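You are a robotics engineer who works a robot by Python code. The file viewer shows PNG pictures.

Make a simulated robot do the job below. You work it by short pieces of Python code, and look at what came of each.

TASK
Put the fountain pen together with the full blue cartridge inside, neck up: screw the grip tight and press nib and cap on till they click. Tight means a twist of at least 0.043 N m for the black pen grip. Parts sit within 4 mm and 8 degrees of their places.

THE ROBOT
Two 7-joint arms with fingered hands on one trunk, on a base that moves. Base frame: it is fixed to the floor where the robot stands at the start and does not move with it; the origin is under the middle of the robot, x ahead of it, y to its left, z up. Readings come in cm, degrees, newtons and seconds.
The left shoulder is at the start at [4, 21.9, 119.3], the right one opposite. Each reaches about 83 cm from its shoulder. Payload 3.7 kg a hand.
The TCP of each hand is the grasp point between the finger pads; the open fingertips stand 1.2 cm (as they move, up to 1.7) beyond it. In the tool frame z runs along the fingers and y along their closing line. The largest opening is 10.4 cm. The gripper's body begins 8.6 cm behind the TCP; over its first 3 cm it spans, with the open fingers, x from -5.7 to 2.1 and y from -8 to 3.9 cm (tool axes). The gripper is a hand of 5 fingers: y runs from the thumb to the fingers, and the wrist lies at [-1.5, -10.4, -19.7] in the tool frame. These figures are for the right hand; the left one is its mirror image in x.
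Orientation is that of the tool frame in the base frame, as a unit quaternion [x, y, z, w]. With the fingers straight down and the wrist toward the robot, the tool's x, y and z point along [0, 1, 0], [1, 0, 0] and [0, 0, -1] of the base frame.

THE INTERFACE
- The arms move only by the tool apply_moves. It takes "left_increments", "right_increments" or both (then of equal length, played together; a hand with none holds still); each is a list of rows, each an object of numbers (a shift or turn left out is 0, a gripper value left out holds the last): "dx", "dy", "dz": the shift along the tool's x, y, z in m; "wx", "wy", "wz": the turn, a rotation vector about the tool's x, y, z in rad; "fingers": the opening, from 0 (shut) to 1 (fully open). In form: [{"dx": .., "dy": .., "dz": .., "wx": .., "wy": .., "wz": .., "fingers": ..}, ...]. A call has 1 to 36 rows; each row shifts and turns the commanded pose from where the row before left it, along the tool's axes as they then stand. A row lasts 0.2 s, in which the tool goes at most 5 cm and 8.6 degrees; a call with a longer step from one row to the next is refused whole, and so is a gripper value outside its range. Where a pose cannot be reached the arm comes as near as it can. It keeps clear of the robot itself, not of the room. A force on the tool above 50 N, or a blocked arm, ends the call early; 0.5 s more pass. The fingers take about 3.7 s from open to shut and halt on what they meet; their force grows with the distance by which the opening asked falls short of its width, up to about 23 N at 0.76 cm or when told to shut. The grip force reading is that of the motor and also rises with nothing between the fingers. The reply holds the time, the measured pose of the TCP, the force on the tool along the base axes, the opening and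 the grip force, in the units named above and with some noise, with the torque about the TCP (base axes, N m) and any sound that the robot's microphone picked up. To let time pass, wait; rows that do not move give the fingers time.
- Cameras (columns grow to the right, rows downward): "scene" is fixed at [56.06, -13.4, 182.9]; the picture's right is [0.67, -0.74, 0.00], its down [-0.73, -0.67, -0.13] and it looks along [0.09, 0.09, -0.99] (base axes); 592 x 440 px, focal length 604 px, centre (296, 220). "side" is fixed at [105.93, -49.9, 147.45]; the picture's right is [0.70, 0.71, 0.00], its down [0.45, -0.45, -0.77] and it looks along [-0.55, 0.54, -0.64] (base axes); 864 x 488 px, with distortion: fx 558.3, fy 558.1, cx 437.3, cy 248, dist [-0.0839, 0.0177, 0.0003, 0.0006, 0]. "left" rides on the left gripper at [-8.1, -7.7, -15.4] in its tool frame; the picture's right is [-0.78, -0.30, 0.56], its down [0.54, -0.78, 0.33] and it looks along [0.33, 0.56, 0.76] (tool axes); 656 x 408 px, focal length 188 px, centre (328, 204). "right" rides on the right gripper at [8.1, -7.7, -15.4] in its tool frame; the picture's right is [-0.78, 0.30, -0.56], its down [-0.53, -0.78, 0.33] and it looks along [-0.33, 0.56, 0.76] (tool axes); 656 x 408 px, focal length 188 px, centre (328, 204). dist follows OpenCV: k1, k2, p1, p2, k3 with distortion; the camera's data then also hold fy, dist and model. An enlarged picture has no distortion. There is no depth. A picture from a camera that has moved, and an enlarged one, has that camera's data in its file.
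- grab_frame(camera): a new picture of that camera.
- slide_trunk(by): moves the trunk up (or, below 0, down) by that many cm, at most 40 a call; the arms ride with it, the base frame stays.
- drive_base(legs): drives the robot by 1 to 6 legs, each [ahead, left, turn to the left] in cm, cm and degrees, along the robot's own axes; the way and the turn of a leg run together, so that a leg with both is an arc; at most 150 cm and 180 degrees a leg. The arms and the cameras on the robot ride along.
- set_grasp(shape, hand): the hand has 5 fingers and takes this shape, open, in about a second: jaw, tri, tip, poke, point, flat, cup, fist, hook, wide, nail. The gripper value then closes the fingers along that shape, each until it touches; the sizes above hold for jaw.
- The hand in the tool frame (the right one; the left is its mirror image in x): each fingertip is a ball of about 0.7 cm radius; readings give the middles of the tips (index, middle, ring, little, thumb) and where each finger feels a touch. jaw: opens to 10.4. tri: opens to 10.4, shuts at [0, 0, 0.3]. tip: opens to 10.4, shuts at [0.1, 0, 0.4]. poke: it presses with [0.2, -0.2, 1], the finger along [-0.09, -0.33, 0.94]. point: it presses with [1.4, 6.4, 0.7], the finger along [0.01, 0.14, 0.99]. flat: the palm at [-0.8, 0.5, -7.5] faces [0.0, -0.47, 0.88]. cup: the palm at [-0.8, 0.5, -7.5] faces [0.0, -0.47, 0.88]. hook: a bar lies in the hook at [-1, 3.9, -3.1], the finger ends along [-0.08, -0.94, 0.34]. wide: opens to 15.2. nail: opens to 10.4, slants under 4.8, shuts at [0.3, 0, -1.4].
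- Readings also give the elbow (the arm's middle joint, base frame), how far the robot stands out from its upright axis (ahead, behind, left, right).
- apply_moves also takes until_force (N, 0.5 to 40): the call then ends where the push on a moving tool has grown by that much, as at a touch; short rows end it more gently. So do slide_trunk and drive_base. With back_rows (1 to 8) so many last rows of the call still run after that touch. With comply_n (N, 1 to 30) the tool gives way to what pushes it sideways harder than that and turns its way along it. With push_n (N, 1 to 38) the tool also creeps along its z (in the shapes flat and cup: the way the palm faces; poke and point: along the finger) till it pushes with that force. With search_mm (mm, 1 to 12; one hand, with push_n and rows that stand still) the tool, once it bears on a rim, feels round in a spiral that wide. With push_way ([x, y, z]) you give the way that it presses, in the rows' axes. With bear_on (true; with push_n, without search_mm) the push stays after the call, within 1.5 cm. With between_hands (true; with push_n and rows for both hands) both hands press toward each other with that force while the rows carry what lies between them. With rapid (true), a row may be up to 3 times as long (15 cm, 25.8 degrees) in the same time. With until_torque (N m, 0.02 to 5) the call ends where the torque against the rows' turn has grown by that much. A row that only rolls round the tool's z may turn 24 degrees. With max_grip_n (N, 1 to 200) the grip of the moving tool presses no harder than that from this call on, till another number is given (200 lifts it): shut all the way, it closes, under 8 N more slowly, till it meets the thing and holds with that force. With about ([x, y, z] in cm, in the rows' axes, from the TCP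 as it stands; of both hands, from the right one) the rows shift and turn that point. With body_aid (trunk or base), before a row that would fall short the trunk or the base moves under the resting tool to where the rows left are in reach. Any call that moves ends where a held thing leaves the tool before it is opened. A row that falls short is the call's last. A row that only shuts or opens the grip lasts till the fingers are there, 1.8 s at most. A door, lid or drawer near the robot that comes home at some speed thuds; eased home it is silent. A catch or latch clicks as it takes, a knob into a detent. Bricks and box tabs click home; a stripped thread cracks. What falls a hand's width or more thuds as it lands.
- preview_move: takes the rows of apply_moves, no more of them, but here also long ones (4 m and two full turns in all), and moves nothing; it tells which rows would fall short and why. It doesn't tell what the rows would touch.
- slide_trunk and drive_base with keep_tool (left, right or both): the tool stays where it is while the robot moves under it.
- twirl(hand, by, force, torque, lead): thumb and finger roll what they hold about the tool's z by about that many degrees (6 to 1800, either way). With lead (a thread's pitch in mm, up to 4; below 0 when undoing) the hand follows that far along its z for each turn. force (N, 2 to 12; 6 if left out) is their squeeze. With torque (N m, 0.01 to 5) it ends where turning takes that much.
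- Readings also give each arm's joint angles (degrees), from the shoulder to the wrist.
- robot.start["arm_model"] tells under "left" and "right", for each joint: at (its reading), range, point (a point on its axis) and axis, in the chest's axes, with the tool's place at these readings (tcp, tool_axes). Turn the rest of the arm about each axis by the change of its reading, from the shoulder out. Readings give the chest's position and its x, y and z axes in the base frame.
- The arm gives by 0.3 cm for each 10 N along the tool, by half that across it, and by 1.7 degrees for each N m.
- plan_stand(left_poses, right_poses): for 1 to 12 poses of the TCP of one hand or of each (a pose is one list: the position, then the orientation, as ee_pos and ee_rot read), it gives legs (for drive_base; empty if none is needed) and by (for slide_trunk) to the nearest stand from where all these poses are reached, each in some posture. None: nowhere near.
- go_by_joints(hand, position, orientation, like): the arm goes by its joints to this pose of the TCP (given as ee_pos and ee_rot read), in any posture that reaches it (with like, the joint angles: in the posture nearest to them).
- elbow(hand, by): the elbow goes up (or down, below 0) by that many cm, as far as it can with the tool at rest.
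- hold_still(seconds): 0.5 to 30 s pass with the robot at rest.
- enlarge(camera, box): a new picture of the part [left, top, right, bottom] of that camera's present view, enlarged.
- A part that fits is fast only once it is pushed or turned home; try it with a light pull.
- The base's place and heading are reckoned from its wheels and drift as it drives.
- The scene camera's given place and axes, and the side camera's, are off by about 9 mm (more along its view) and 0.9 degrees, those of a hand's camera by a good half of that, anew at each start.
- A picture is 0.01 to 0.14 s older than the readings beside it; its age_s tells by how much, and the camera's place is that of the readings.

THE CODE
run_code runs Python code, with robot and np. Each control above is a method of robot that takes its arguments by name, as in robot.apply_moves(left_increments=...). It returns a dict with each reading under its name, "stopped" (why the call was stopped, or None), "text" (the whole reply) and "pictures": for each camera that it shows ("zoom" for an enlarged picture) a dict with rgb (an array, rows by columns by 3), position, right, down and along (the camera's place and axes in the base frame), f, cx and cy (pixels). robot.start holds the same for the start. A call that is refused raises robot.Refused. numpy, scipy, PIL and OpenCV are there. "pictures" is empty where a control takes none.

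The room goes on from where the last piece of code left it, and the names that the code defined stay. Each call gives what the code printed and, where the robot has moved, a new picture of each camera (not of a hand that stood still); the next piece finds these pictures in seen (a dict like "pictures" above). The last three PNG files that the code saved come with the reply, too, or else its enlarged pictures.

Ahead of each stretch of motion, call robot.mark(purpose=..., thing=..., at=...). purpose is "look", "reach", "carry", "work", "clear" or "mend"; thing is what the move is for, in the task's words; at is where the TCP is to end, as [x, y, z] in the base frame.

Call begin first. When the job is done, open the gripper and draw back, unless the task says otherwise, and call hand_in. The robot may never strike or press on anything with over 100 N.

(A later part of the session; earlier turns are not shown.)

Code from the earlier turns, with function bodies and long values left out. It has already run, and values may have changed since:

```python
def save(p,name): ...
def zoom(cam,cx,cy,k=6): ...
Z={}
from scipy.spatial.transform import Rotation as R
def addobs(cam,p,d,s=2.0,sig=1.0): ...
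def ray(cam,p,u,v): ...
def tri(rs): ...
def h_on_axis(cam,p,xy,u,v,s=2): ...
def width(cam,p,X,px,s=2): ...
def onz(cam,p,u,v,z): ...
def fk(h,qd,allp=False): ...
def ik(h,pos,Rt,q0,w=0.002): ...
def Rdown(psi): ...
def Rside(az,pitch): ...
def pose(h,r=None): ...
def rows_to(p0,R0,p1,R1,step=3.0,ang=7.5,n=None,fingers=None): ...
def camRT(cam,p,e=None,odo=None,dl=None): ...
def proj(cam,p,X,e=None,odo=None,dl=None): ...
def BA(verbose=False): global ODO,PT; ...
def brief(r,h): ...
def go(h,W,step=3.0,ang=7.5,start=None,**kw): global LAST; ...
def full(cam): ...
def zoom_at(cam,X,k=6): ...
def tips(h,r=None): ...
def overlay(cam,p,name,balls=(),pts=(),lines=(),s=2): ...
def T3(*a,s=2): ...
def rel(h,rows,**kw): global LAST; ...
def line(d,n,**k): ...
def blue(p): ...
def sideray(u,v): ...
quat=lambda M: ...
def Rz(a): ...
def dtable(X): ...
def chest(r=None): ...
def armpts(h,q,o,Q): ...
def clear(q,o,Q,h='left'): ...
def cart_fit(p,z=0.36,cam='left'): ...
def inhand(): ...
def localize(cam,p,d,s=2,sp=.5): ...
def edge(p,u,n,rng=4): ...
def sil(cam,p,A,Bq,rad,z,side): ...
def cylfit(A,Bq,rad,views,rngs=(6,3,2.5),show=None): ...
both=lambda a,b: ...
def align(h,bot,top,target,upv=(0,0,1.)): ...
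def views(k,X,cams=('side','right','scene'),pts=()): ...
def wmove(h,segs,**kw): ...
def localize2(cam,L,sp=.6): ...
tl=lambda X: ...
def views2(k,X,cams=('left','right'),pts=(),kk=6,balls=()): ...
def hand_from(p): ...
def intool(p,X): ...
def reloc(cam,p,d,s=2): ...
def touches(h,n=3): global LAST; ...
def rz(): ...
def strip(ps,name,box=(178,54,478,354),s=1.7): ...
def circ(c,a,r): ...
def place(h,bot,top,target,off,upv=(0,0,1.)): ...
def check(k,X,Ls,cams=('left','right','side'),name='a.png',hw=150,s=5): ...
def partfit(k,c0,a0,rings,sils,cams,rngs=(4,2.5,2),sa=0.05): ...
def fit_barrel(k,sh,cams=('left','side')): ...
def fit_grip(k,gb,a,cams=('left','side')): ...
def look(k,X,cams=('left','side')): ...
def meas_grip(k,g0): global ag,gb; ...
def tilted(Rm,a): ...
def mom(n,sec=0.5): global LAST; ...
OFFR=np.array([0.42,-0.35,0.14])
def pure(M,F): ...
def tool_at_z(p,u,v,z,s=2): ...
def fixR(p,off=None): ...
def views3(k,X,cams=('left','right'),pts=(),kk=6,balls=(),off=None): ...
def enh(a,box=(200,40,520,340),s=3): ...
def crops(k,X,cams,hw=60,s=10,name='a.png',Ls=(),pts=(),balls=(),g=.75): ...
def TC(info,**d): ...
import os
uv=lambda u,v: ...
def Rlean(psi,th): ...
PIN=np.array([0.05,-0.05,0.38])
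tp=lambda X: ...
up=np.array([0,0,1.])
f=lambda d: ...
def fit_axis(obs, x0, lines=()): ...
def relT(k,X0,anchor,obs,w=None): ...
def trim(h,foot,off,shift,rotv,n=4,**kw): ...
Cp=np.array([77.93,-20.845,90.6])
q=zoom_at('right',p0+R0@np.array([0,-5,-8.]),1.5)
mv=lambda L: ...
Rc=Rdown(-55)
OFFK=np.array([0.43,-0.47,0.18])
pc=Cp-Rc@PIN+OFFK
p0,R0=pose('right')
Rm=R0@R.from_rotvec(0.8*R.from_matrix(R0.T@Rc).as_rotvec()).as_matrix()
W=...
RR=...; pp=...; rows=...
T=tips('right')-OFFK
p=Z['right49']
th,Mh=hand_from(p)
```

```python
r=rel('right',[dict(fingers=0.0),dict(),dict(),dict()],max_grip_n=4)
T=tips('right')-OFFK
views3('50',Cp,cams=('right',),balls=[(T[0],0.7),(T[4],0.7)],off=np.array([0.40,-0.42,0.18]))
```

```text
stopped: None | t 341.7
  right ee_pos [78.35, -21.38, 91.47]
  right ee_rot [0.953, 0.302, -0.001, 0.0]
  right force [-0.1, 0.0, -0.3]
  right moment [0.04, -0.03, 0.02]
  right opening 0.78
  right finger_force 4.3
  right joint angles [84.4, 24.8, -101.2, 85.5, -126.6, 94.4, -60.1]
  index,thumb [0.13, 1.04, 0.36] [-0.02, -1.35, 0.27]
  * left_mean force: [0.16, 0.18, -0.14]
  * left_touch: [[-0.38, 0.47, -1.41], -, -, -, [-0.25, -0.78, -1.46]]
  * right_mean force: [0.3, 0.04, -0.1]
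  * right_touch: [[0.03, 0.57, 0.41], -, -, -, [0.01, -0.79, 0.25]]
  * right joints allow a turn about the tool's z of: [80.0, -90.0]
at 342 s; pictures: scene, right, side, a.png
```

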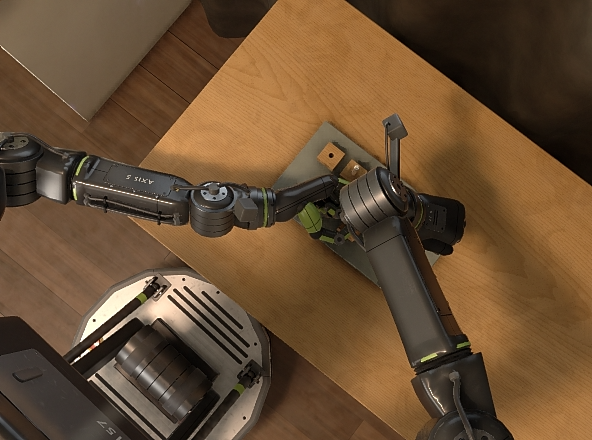

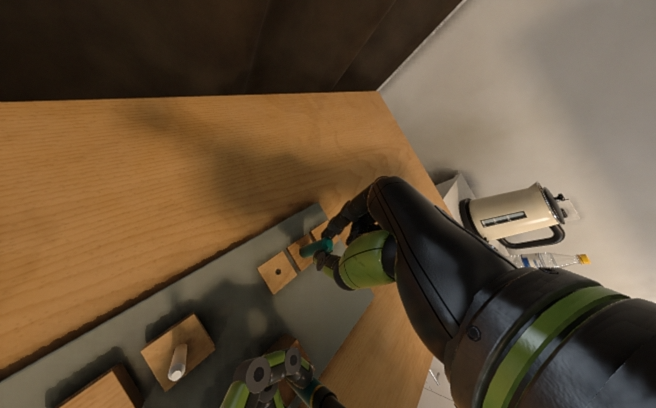

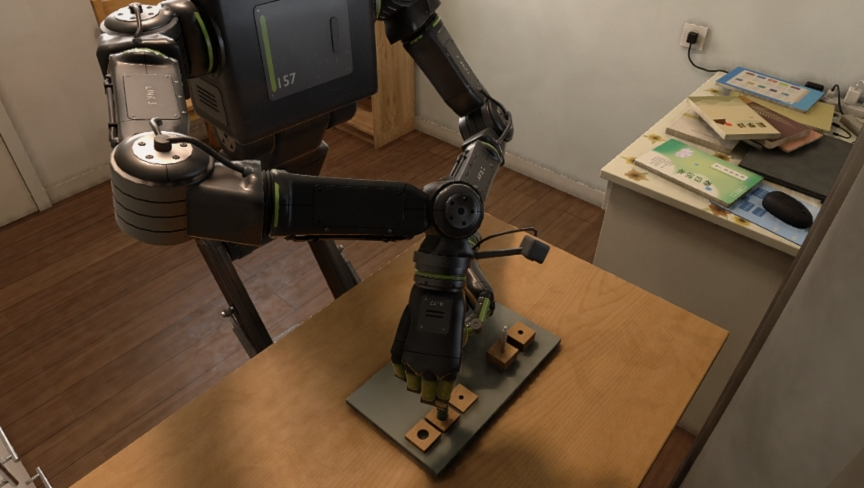

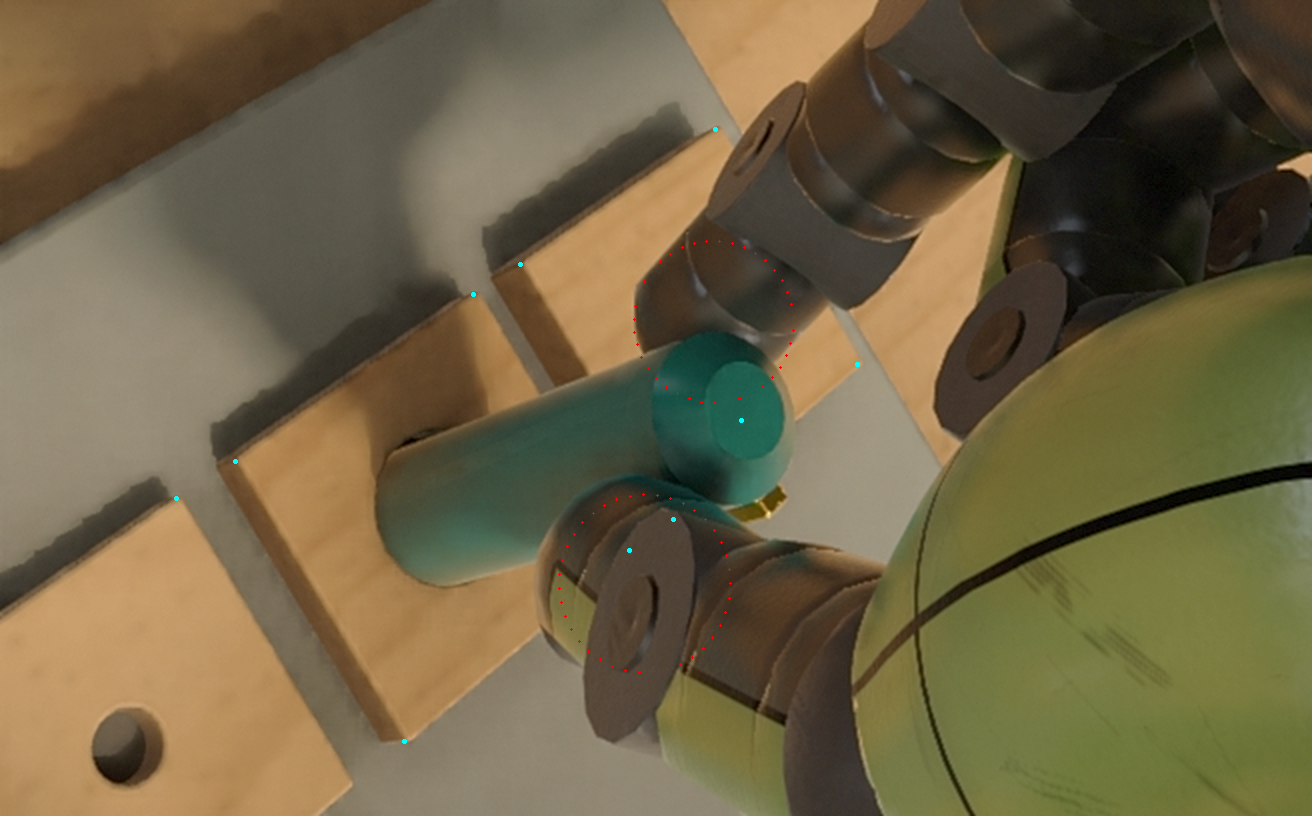

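```python
robot.mark(purpose="carry",thing="cap",at=[70.7,-14.0,106.0])
r=wmove('right',[((0,0,0.9),4),((0,0,3.1),3)])
views3('51',Cp+[0,0,2.3],cams=('right','left','side'),off=np.array([0.40,-0.42,0.18]))
```

```text
stopped: None | t 343.5
  right ee_pos [78.5, -21.5, 95.6]
  right ee_rot [0.953, 0.302, -0.001, 0.0]
  right force [0.3, -0.2, -0.9]
  right moment [-0.02, 0.01, 0.01]
  right opening 0.77
  right finger_force 3.9
  right joint angles [88.3, 25.7, -99.3, 87.2, -123.7, 97.6, -62.1]
  index,thumb [0.13, 1.04, 0.36] [-0.02, -1.35, 0.27]
  * left_touch: [[-0.38, 0.48, -1.41], -, -, -, [-0.27, -0.82, -1.46]]
  * right_touch: [[0.08, 0.57, 0.47], -, -, -, [0.07, -0.7, 0.32]]
  * right joints allow a turn about the tool's z of: [80.0, -90.0]
at 344 s; pictures: scene, right, side, a.png, b.png, c.png
```

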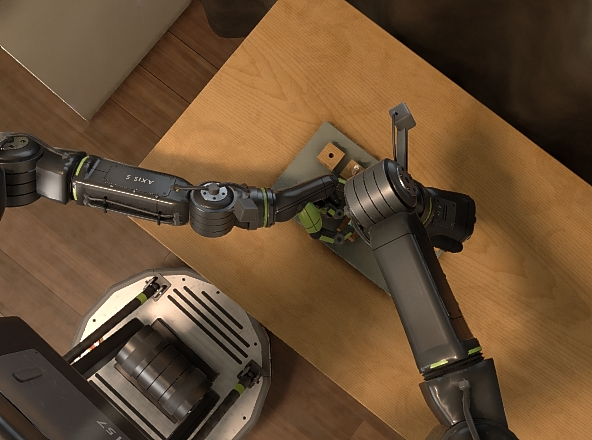

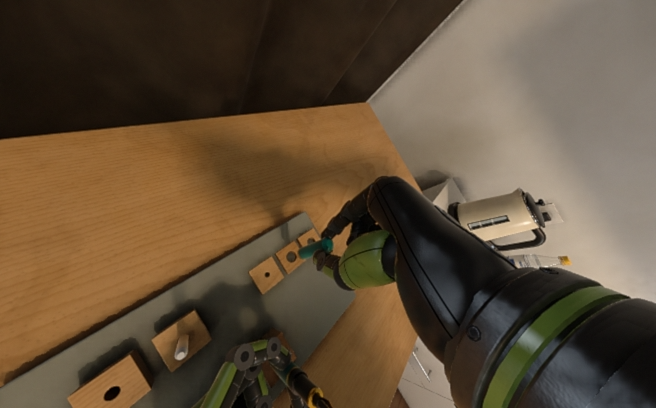

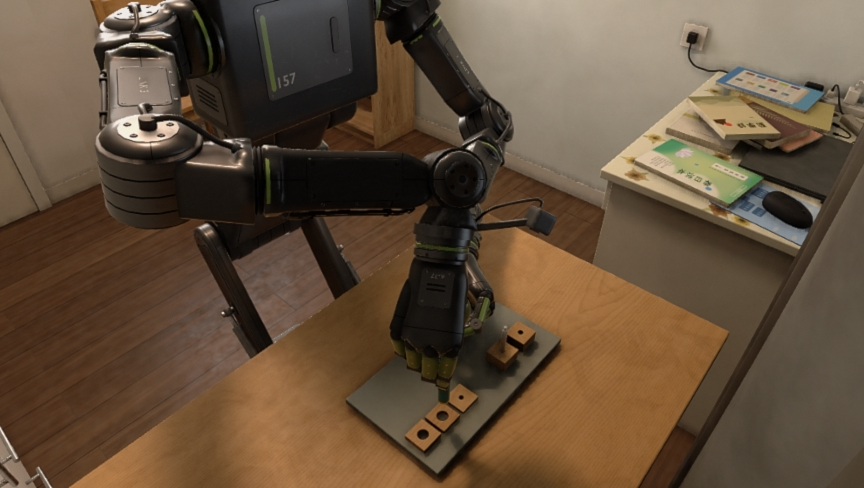

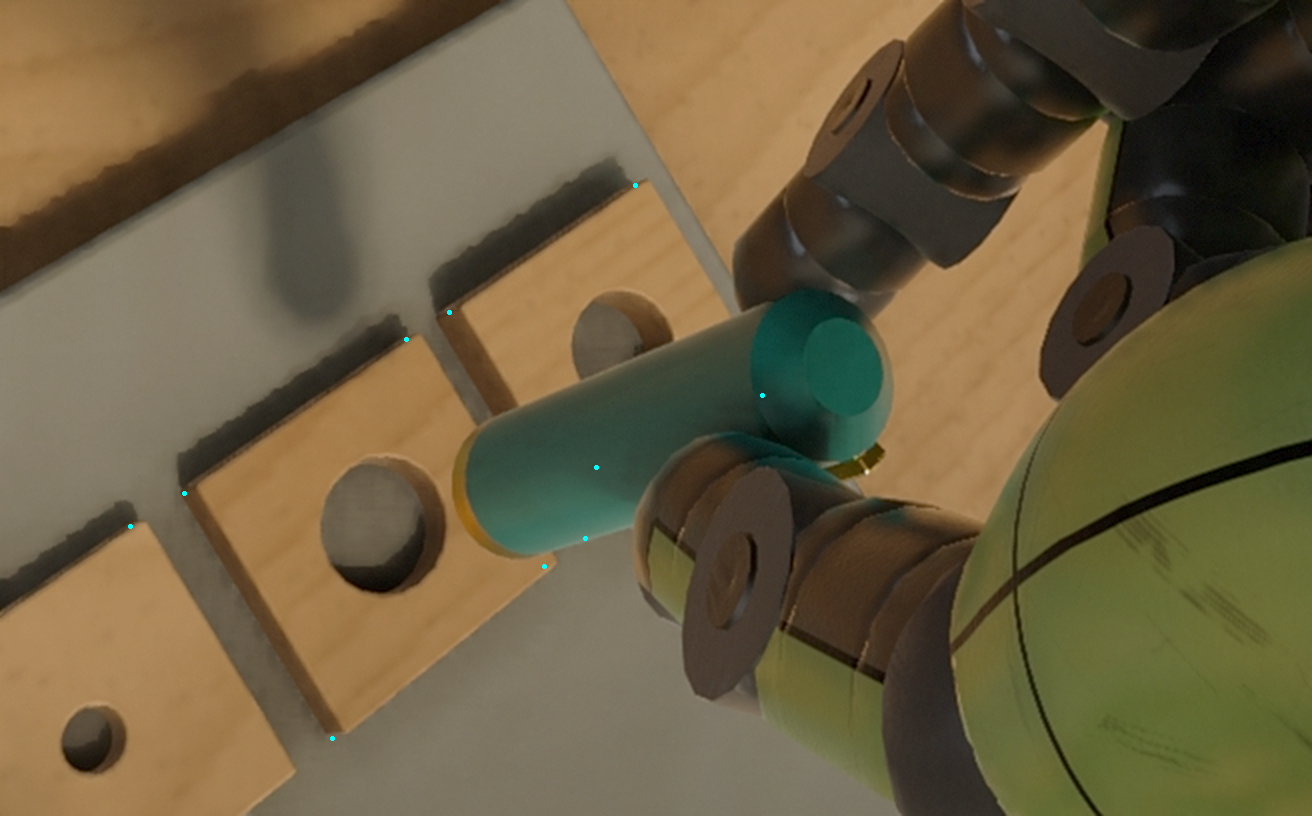

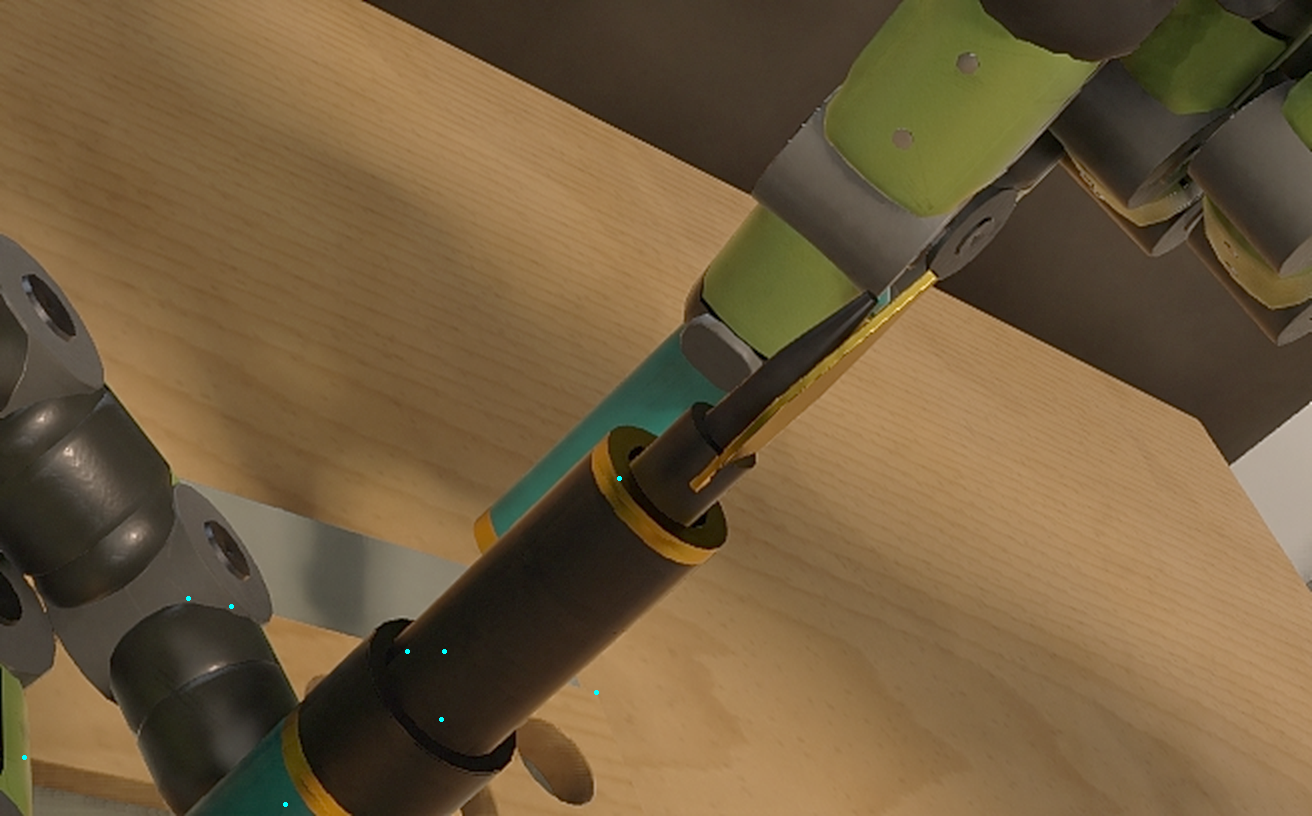

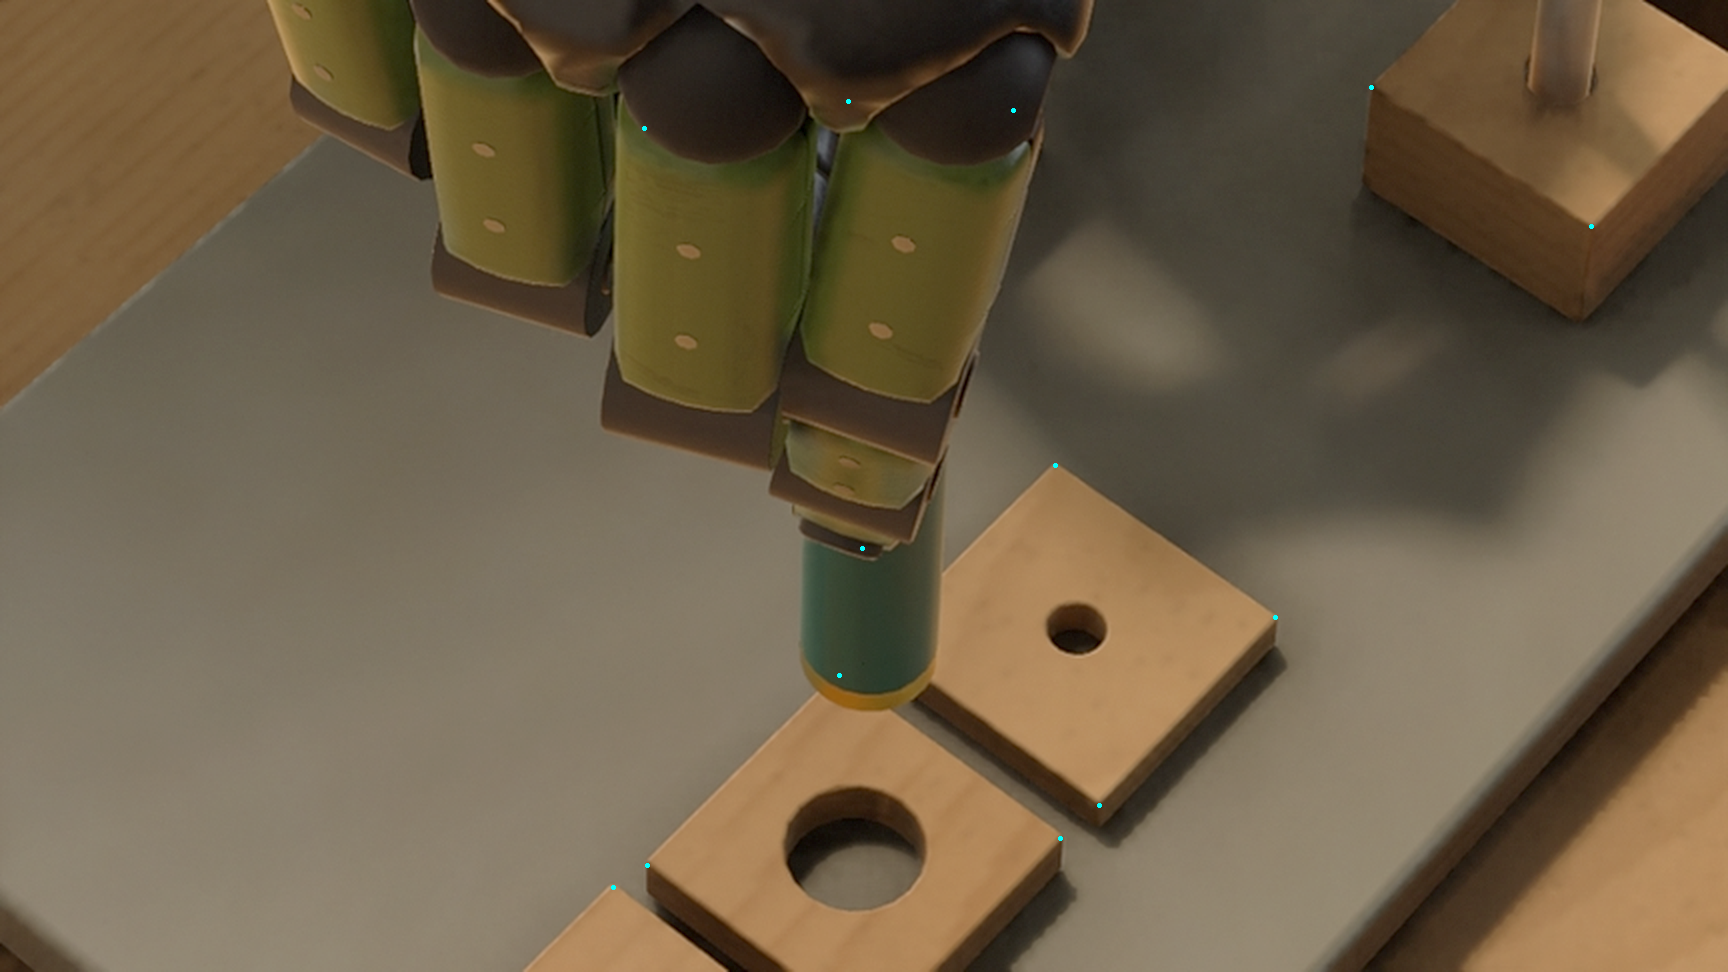

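```python
p=Z['right51']; PT.pop('C_top',None)
reloc('right',p,{'C_pp':(196,488),'C_pm':(417,334),'C_mp':(342,734),'C_mm':(556,563),'N_pm':(143,519),'G_pp':(460,307),'G_pm':(647,179)})
th,Mh=hand_from(p); off51=pose('right')[0]-th; print(off51)
cb,ca=fit_axis([('right','51',513,487,0,1),('side','51',868,655,0,1),('right','51',843,367,5.9,1)],[77.9,-20.8,90],lines=[('side','51',872,570)])
print(cb,ca,np.degrees(np.arccos(ca[2])),intool(p,cb),intool(p,cb+5.9*ca))
check('51',cb+ca*2,[circ(cb,ca,.715),circ(cb+ca*5.55,ca,.715),circ(cb+ca*5.9,ca,.39),[cb,cb+ca*5.9]],hw=320,s=2)
for f in 'bc': os.remove(f+'.png')
```

```text
right change [-0.09  0.05  0.04] [-0.02 -0.1  -0.05] res 0.9
[ 0.39560484 -0.49828816  0.30209239]
res [ 0.  -0.2  0.8 -0.2 -0.3 -0.   1.1]
[ 77.97751474 -20.75800112  89.95723165] [ 0.02912922 -0.03295137  0.99903238] 2.520722895482056 [ 0.04 -0.26  5.34] [ 0.06 -0.02 -0.55]
at 344 s; pictures: a.png
```

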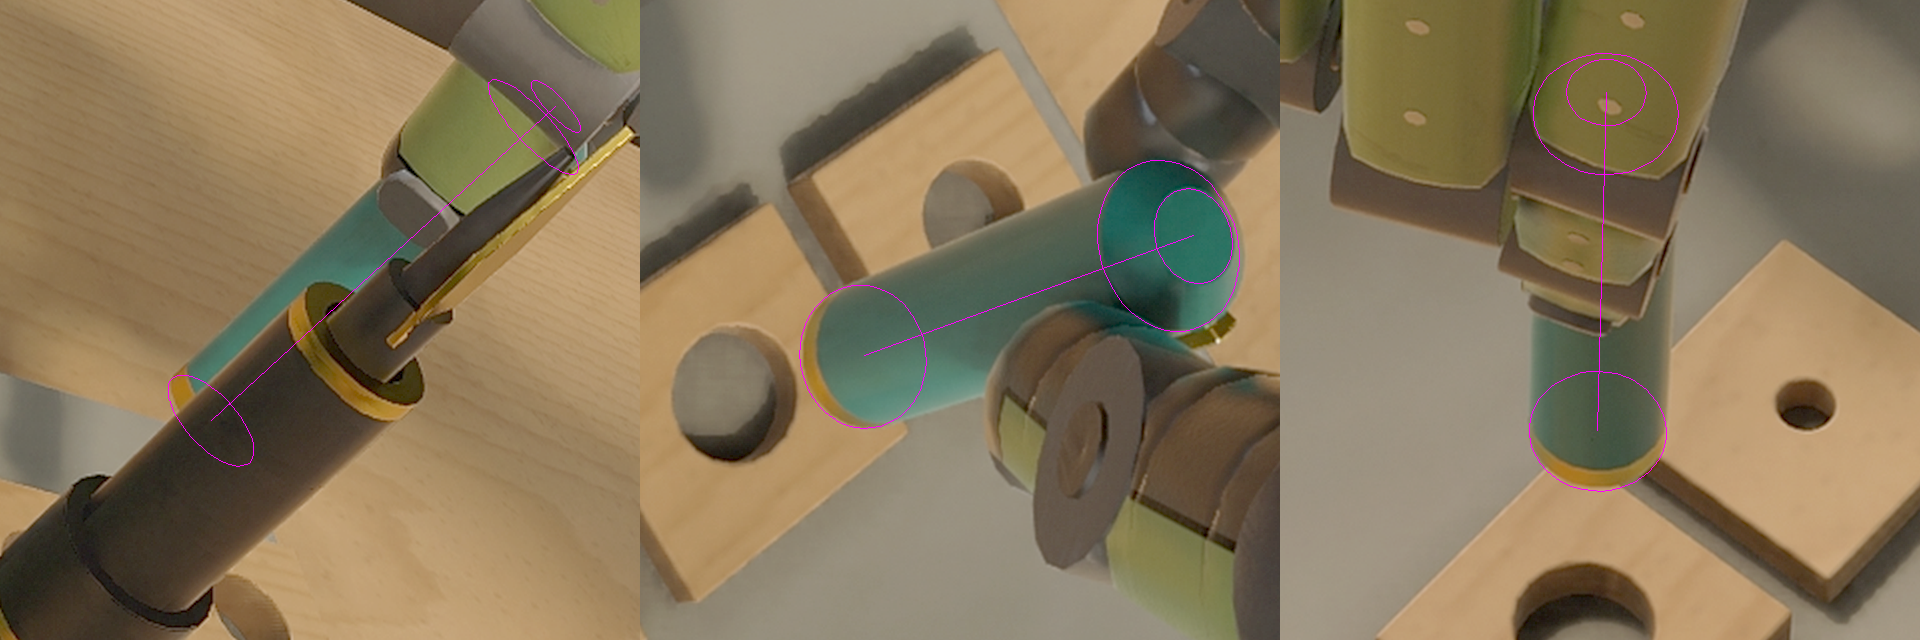

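```python
p0,R0=pose('right'); cbt=(cb-th)@Mh; cat=ca@Mh
ga=np.array([0.0,0.015,1.]); gm=np.array([70.29,-13.52,97.1])
Rq=R.from_rotvec([0,0,np.radians(10)]).as_matrix()@R0
R1=R.from_rotvec(np.cross(Rq@cat,ga)).as_matrix()@Rq
OFFC=np.array([0.41,-0.42,0.24])
p1=gm+ga*3.15-R1@cbt+OFFC; print(p1)
Rm=R0@R.from_rotvec(0.6*R.from_matrix(R0.T@R1).as_rotvec()).as_matrix()
W=[(p0+[-1,1,6.5],Rm,None,2.2),(p1+[3.8,-3.8,0.8],R1,None,2.0),(p1+[0.8,-0.8,0.9],R1,None,1.5),(p1+[0,0,0.5],R1,None,0.6),(p1,R1,None,0.25)]
rows=[];pp,RR=p0,R0
for w in W:
    rows+=rows_to(pp,RR,w[0],w[1],step=w[3]); pp,RR=w[0],w[1]
t=robot.preview_move(right_increments=rows)['text']; print(t[:200])
if t.startswith('every row'):
    robot.mark(purpose="carry",thing="cap",at=p1.round(2).tolist())
    r=rel('right',rows+[dict()])
    views3('52',gm+[0,0,2.0],cams=('right','left','side'),off=OFFC)
```

```text
[ 70.68331313 -13.88412606 105.83762245]
every row is in reach
right fingertips at the last pose, as now bent (base frame): [[71.3, -14.5, 105.4], [69.5, -13.9, 111.1], [68.0, -14.8, 111.9], [67.1, -15.6, 112.5], [69.5, -12.9, 105.3]]
stopped: None | t 347.0
  right ee_pos [70.37, -13.69, 105.69]
  right ee_rot [0.923, 0.385, 0.008, 0.025]
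  right force [-0.3, -0.2, 0.4]
  right moment [0.0, 0.01, -0.02]
  right opening 0.77
  right finger_force 4.0
  right joint angles [112.9, 17.6, -110.0, 105.4, -102.9, 98.2, -51.0]
  index,thumb [0.13, 1.04, 0.36] [-0.02, -1.35, 0.27]
  * left_touch: [[-0.45, 0.53, -1.4], -, -, -, [-0.28, -0.77, -1.47]]
  * right_touch: [[0.05, 0.6, 0.38], -, -, -, [0.05, -0.65, 0.28]]
  * right joints allow a turn about the tool's z of: [260.0, -100.0]
at 347 s; pictures: scene, right, side, a.png, b.png, c.png
```

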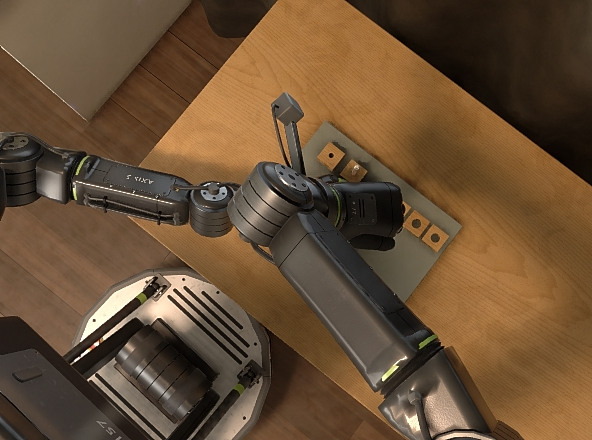

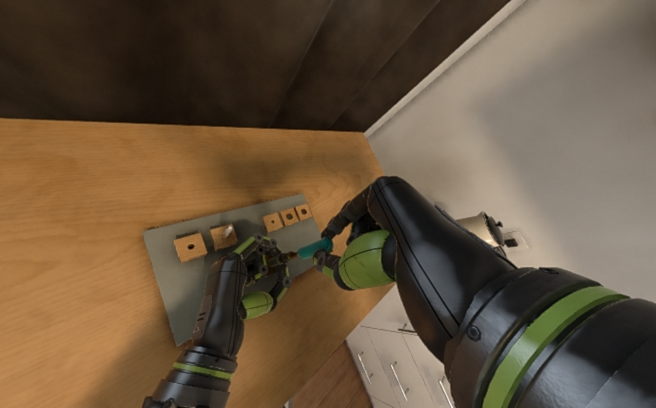

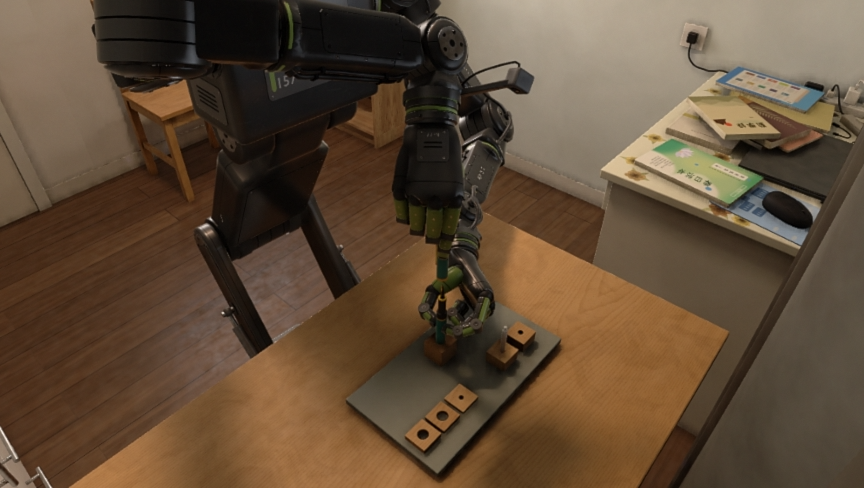

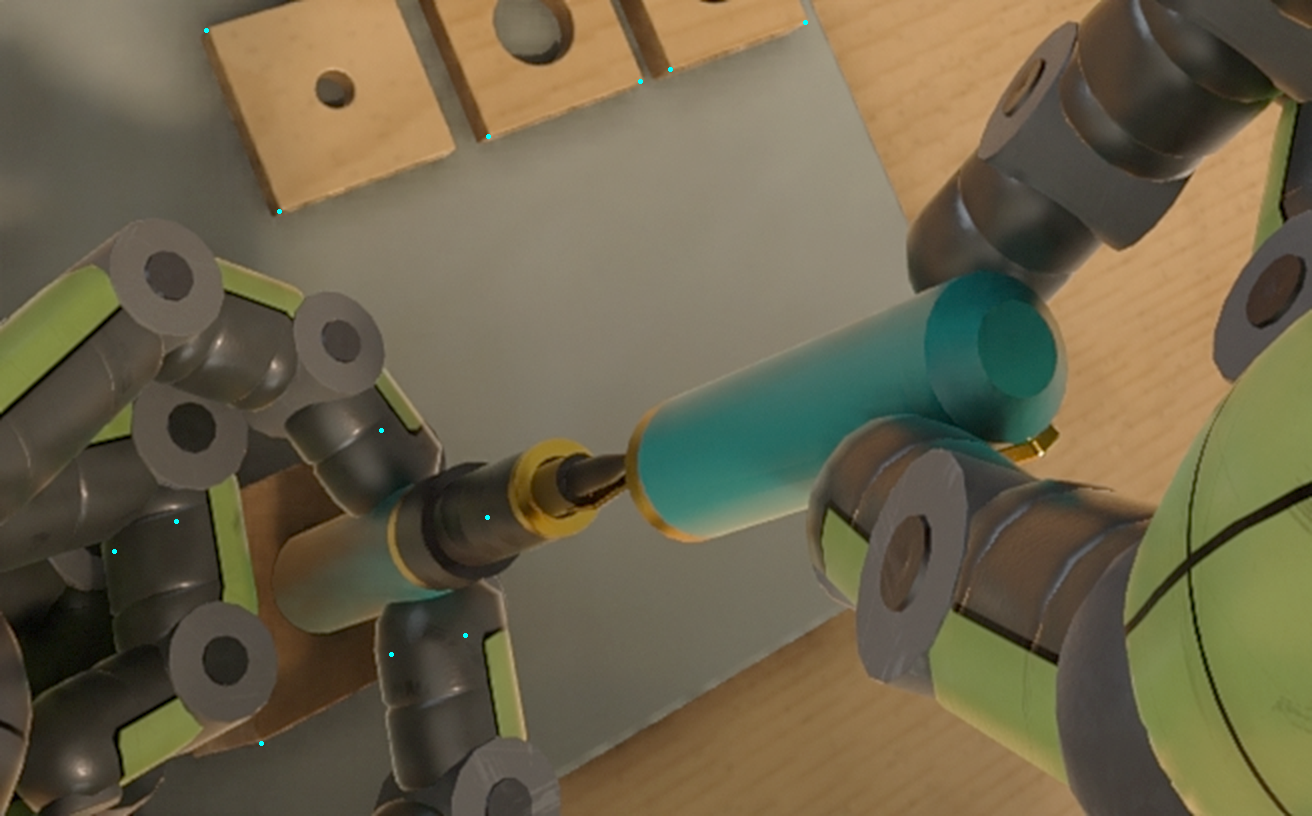

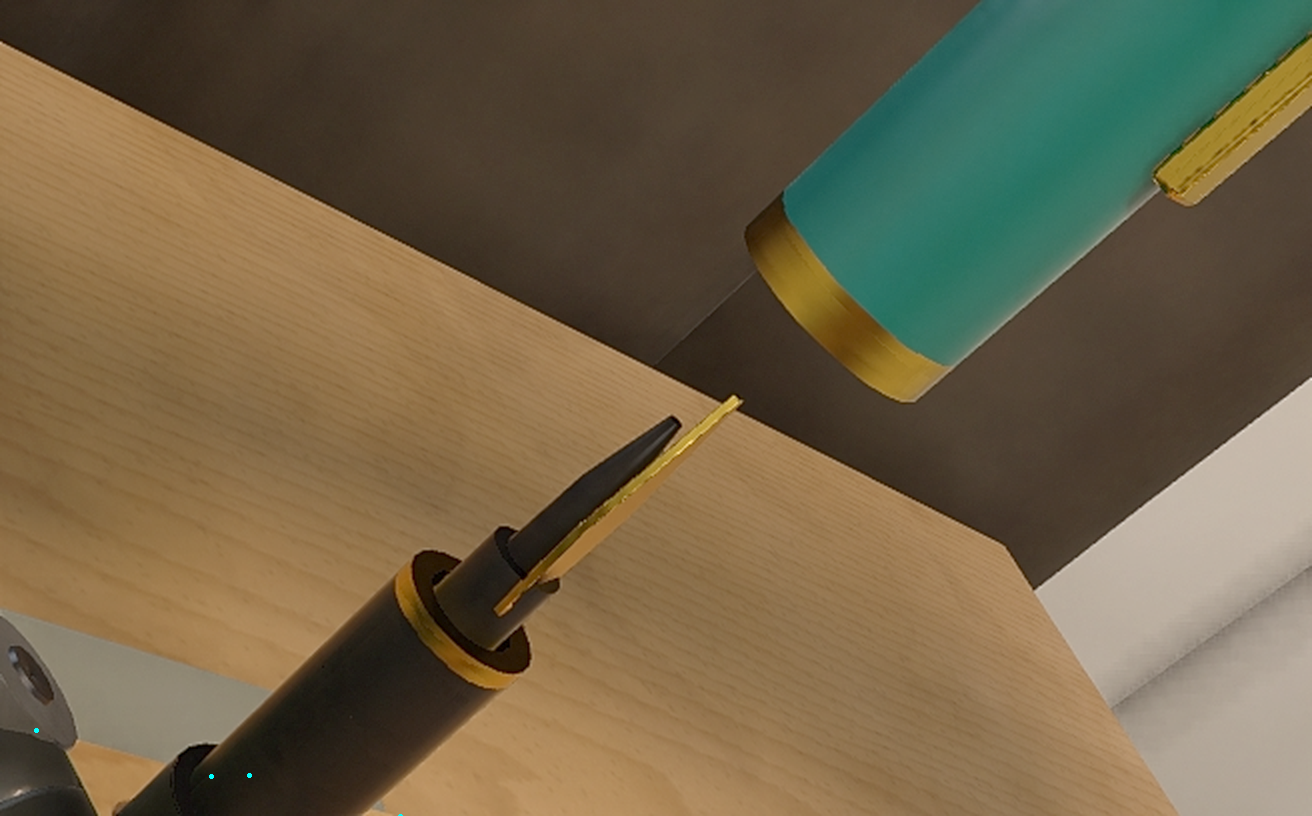

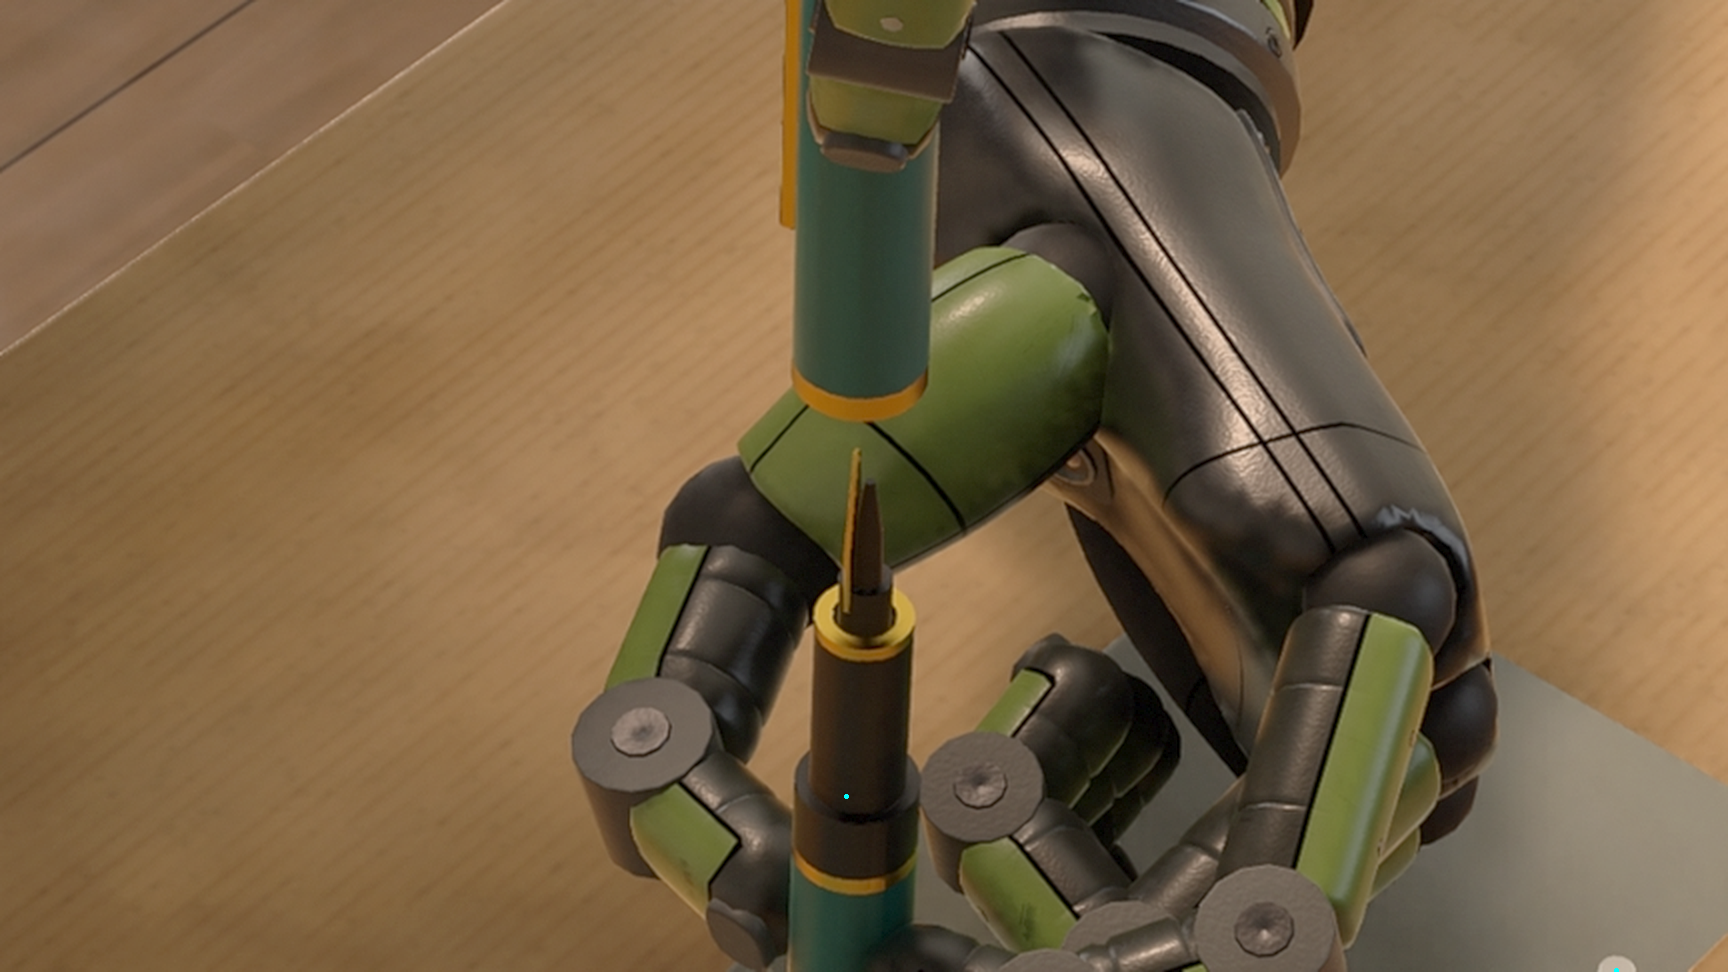

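```python
k='52'
A=dict(right=(560,487),left=(472,611),side=(865,617))
g_=T3(*[(c,k,*A[c]) for c in A]); print(g_); gm=g_[0]
gc,r1=relT(k,gm,A,dict(right=(476,521),side=(858,787))); ft,r2=relT(k,gm,A,dict(left=(675,423),side=(871,483)))
print('pen axis',((gm-gc)/np.linalg.norm(gm-gc)).round(3),r1,'nib axis',((ft-gm)/np.linalg.norm(ft-gm)).round(3),r2,'from foot',((gm-[70.26,-13.65,87])/10.1).round(3))
for cams in (('left','side'),('right','side'),('left','right'),('left','right','side')):
    d=dict(right=(687,471),left=(829,317),side=(859,376)); cb,r3=relT(k,gm,A,{c:d[c] for c in cams}); print(cams,(cb-gm).round(2),r3)
cb2,ca=fit_axis([('right',k,687,471,0,1),('side',k,859,376,0,1),('left',k,829,317,0,.5),('right',k,1017,348,5.9,1)],cb,lines=[('side',k,868,200),('left',k,1067,97)]); print(cb2-gm,ca, pose('right')[1]@cat)
check(k,gm+[0,0,2],[circ(cb2,ca,.715),circ(cb2+ca*3,ca,.715),circ(cb2+ca*5.55,ca,.715),[cb2-ca*3,cb2+ca*5.9],circ(gm,up,.55)],hw=400,s=1.6)
for f in 'bc': os.remove(f+'.png')
```

```text
(array([ 70.29930365, -13.42618587,  97.13408243]), [0.066, 0.062, 0.044])
pen axis [-0.002  0.031  1.   ] [-1.3 -1.  -1.4 -0.5] nib axis [0.004 0.018 1.   ] [-0.  -0.1 -0.1 -0. ] from foot [0.004 0.022 1.003]
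('left', 'side') [-0.31  0.16  3.21] [0.3 0.3 0.7 0. ]
('right', 'side') [-0.33  0.2   3.16] [1.5 1.1 1.7 0.7]
('left', 'right') [-0.34  0.21  3.22] [-1.8 -0.8  3.3  1. ]
('left', 'right', 'side') [-0.32  0.19  3.21] [-2.   0.6  4.  -0.4  1.6 -1.7]
res [ 7.9 -1.3  2.9 -3.5 -6.3  5.9  1.5  0.5 -3.1  1. ]
[-0.34426108  0.18710261  3.17223902] [0.00390322 0.03104867 0.99951025] [-0.00194235  0.01336154  0.99989507]
at 347 s; pictures: a.png
```

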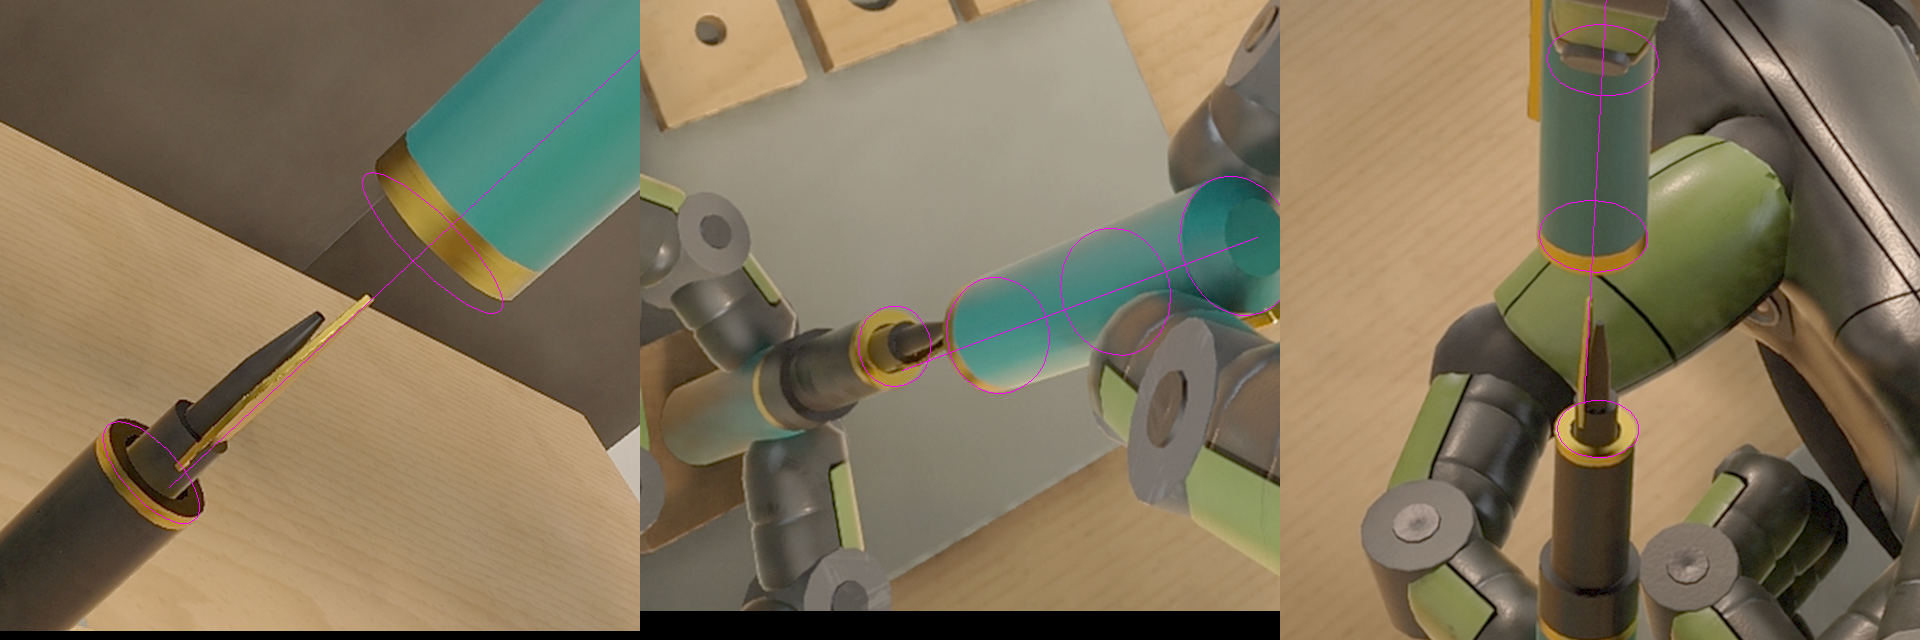

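```python
ga=np.array([0.002,0.022,1.]); p52=pose('right')[0]; lat=np.array([-0.33,0.12,0])
pax=p52-lat   # TCP with the cap on the axis, mouth 3.2 over the grip
robot.mark(purpose="carry",thing="cap",at=(pax-ga*5.6).round(2).tolist())
r=wmove('right',[(-0.65*lat-ga*0.4,2),(-ga*0.6,3)],until_force=1.5)
e=pose('right')[0]-pax; e=e-ga*e[2]; print('rest',e)
if r['stopped'] is None and np.linalg.norm(e)<0.25:
    h=3.2+pose('right')[0][2]-pax[2]
    r=wmove('right',[(-0.6*e-ga*0.2,1),(-ga*(h-0.6),7)],until_force=1.5)
views3('53',gm+[0,0,0.5],cams=('right','left','side'),off=OFFC)
```

```text
stopped: None | t 348.5
  right ee_pos [70.76, -13.68, 104.65]
  right ee_rot [0.923, 0.385, 0.008, 0.025]
  right force [-0.2, -0.9, 0.2]
  right moment [0.01, 0.0, -0.04]
  right opening 0.77
  right finger_force 3.9
  right joint angles [111.7, 17.5, -110.8, 105.0, -104.2, 97.3, -50.6]
  index,thumb [0.13, 1.04, 0.36] [-0.02, -1.35, 0.27]
  * left_touch: [[-0.31, 0.51, -1.31], -, -, -, [-0.36, -0.87, -1.45]]
  * right_touch: [[0.09, 0.62, 0.32], -, -, -, [0.06, -0.74, 0.32]]
  * right joints allow a turn about the tool's z of: [260.0, -100.0]
rest [0.06208 0.15288 0.     ]
stopped: None | t 350.5
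  right ee_pos [70.73, -13.82, 102.99]
  right ee_rot [0.923, 0.385, 0.008, 0.025]
  right force [0.3, 0.0, 0.1]
  right moment [-0.03, 0.01, 0.02]
  right opening 0.77
  right finger_force 4.2
  right joint angles [110.0, 17.3, -112.0, 105.2, -105.9, 96.4, -49.3]
  index,thumb [0.13, 1.04, 0.36] [-0.02, -1.35, 0.27]
  * left_touch: [[-0.37, 0.58, -1.41], -, -, -, [-0.39, -0.75, -1.47]]
  * right_touch: [[0.1, 0.55, 0.39], -, -, -, [0.04, -0.71, 0.31]]
  * right joints allow a turn about the tool's z of: [260.0, -100.0]
at 351 s; pictures: scene, right, side, a.png, b.png, c.png
```

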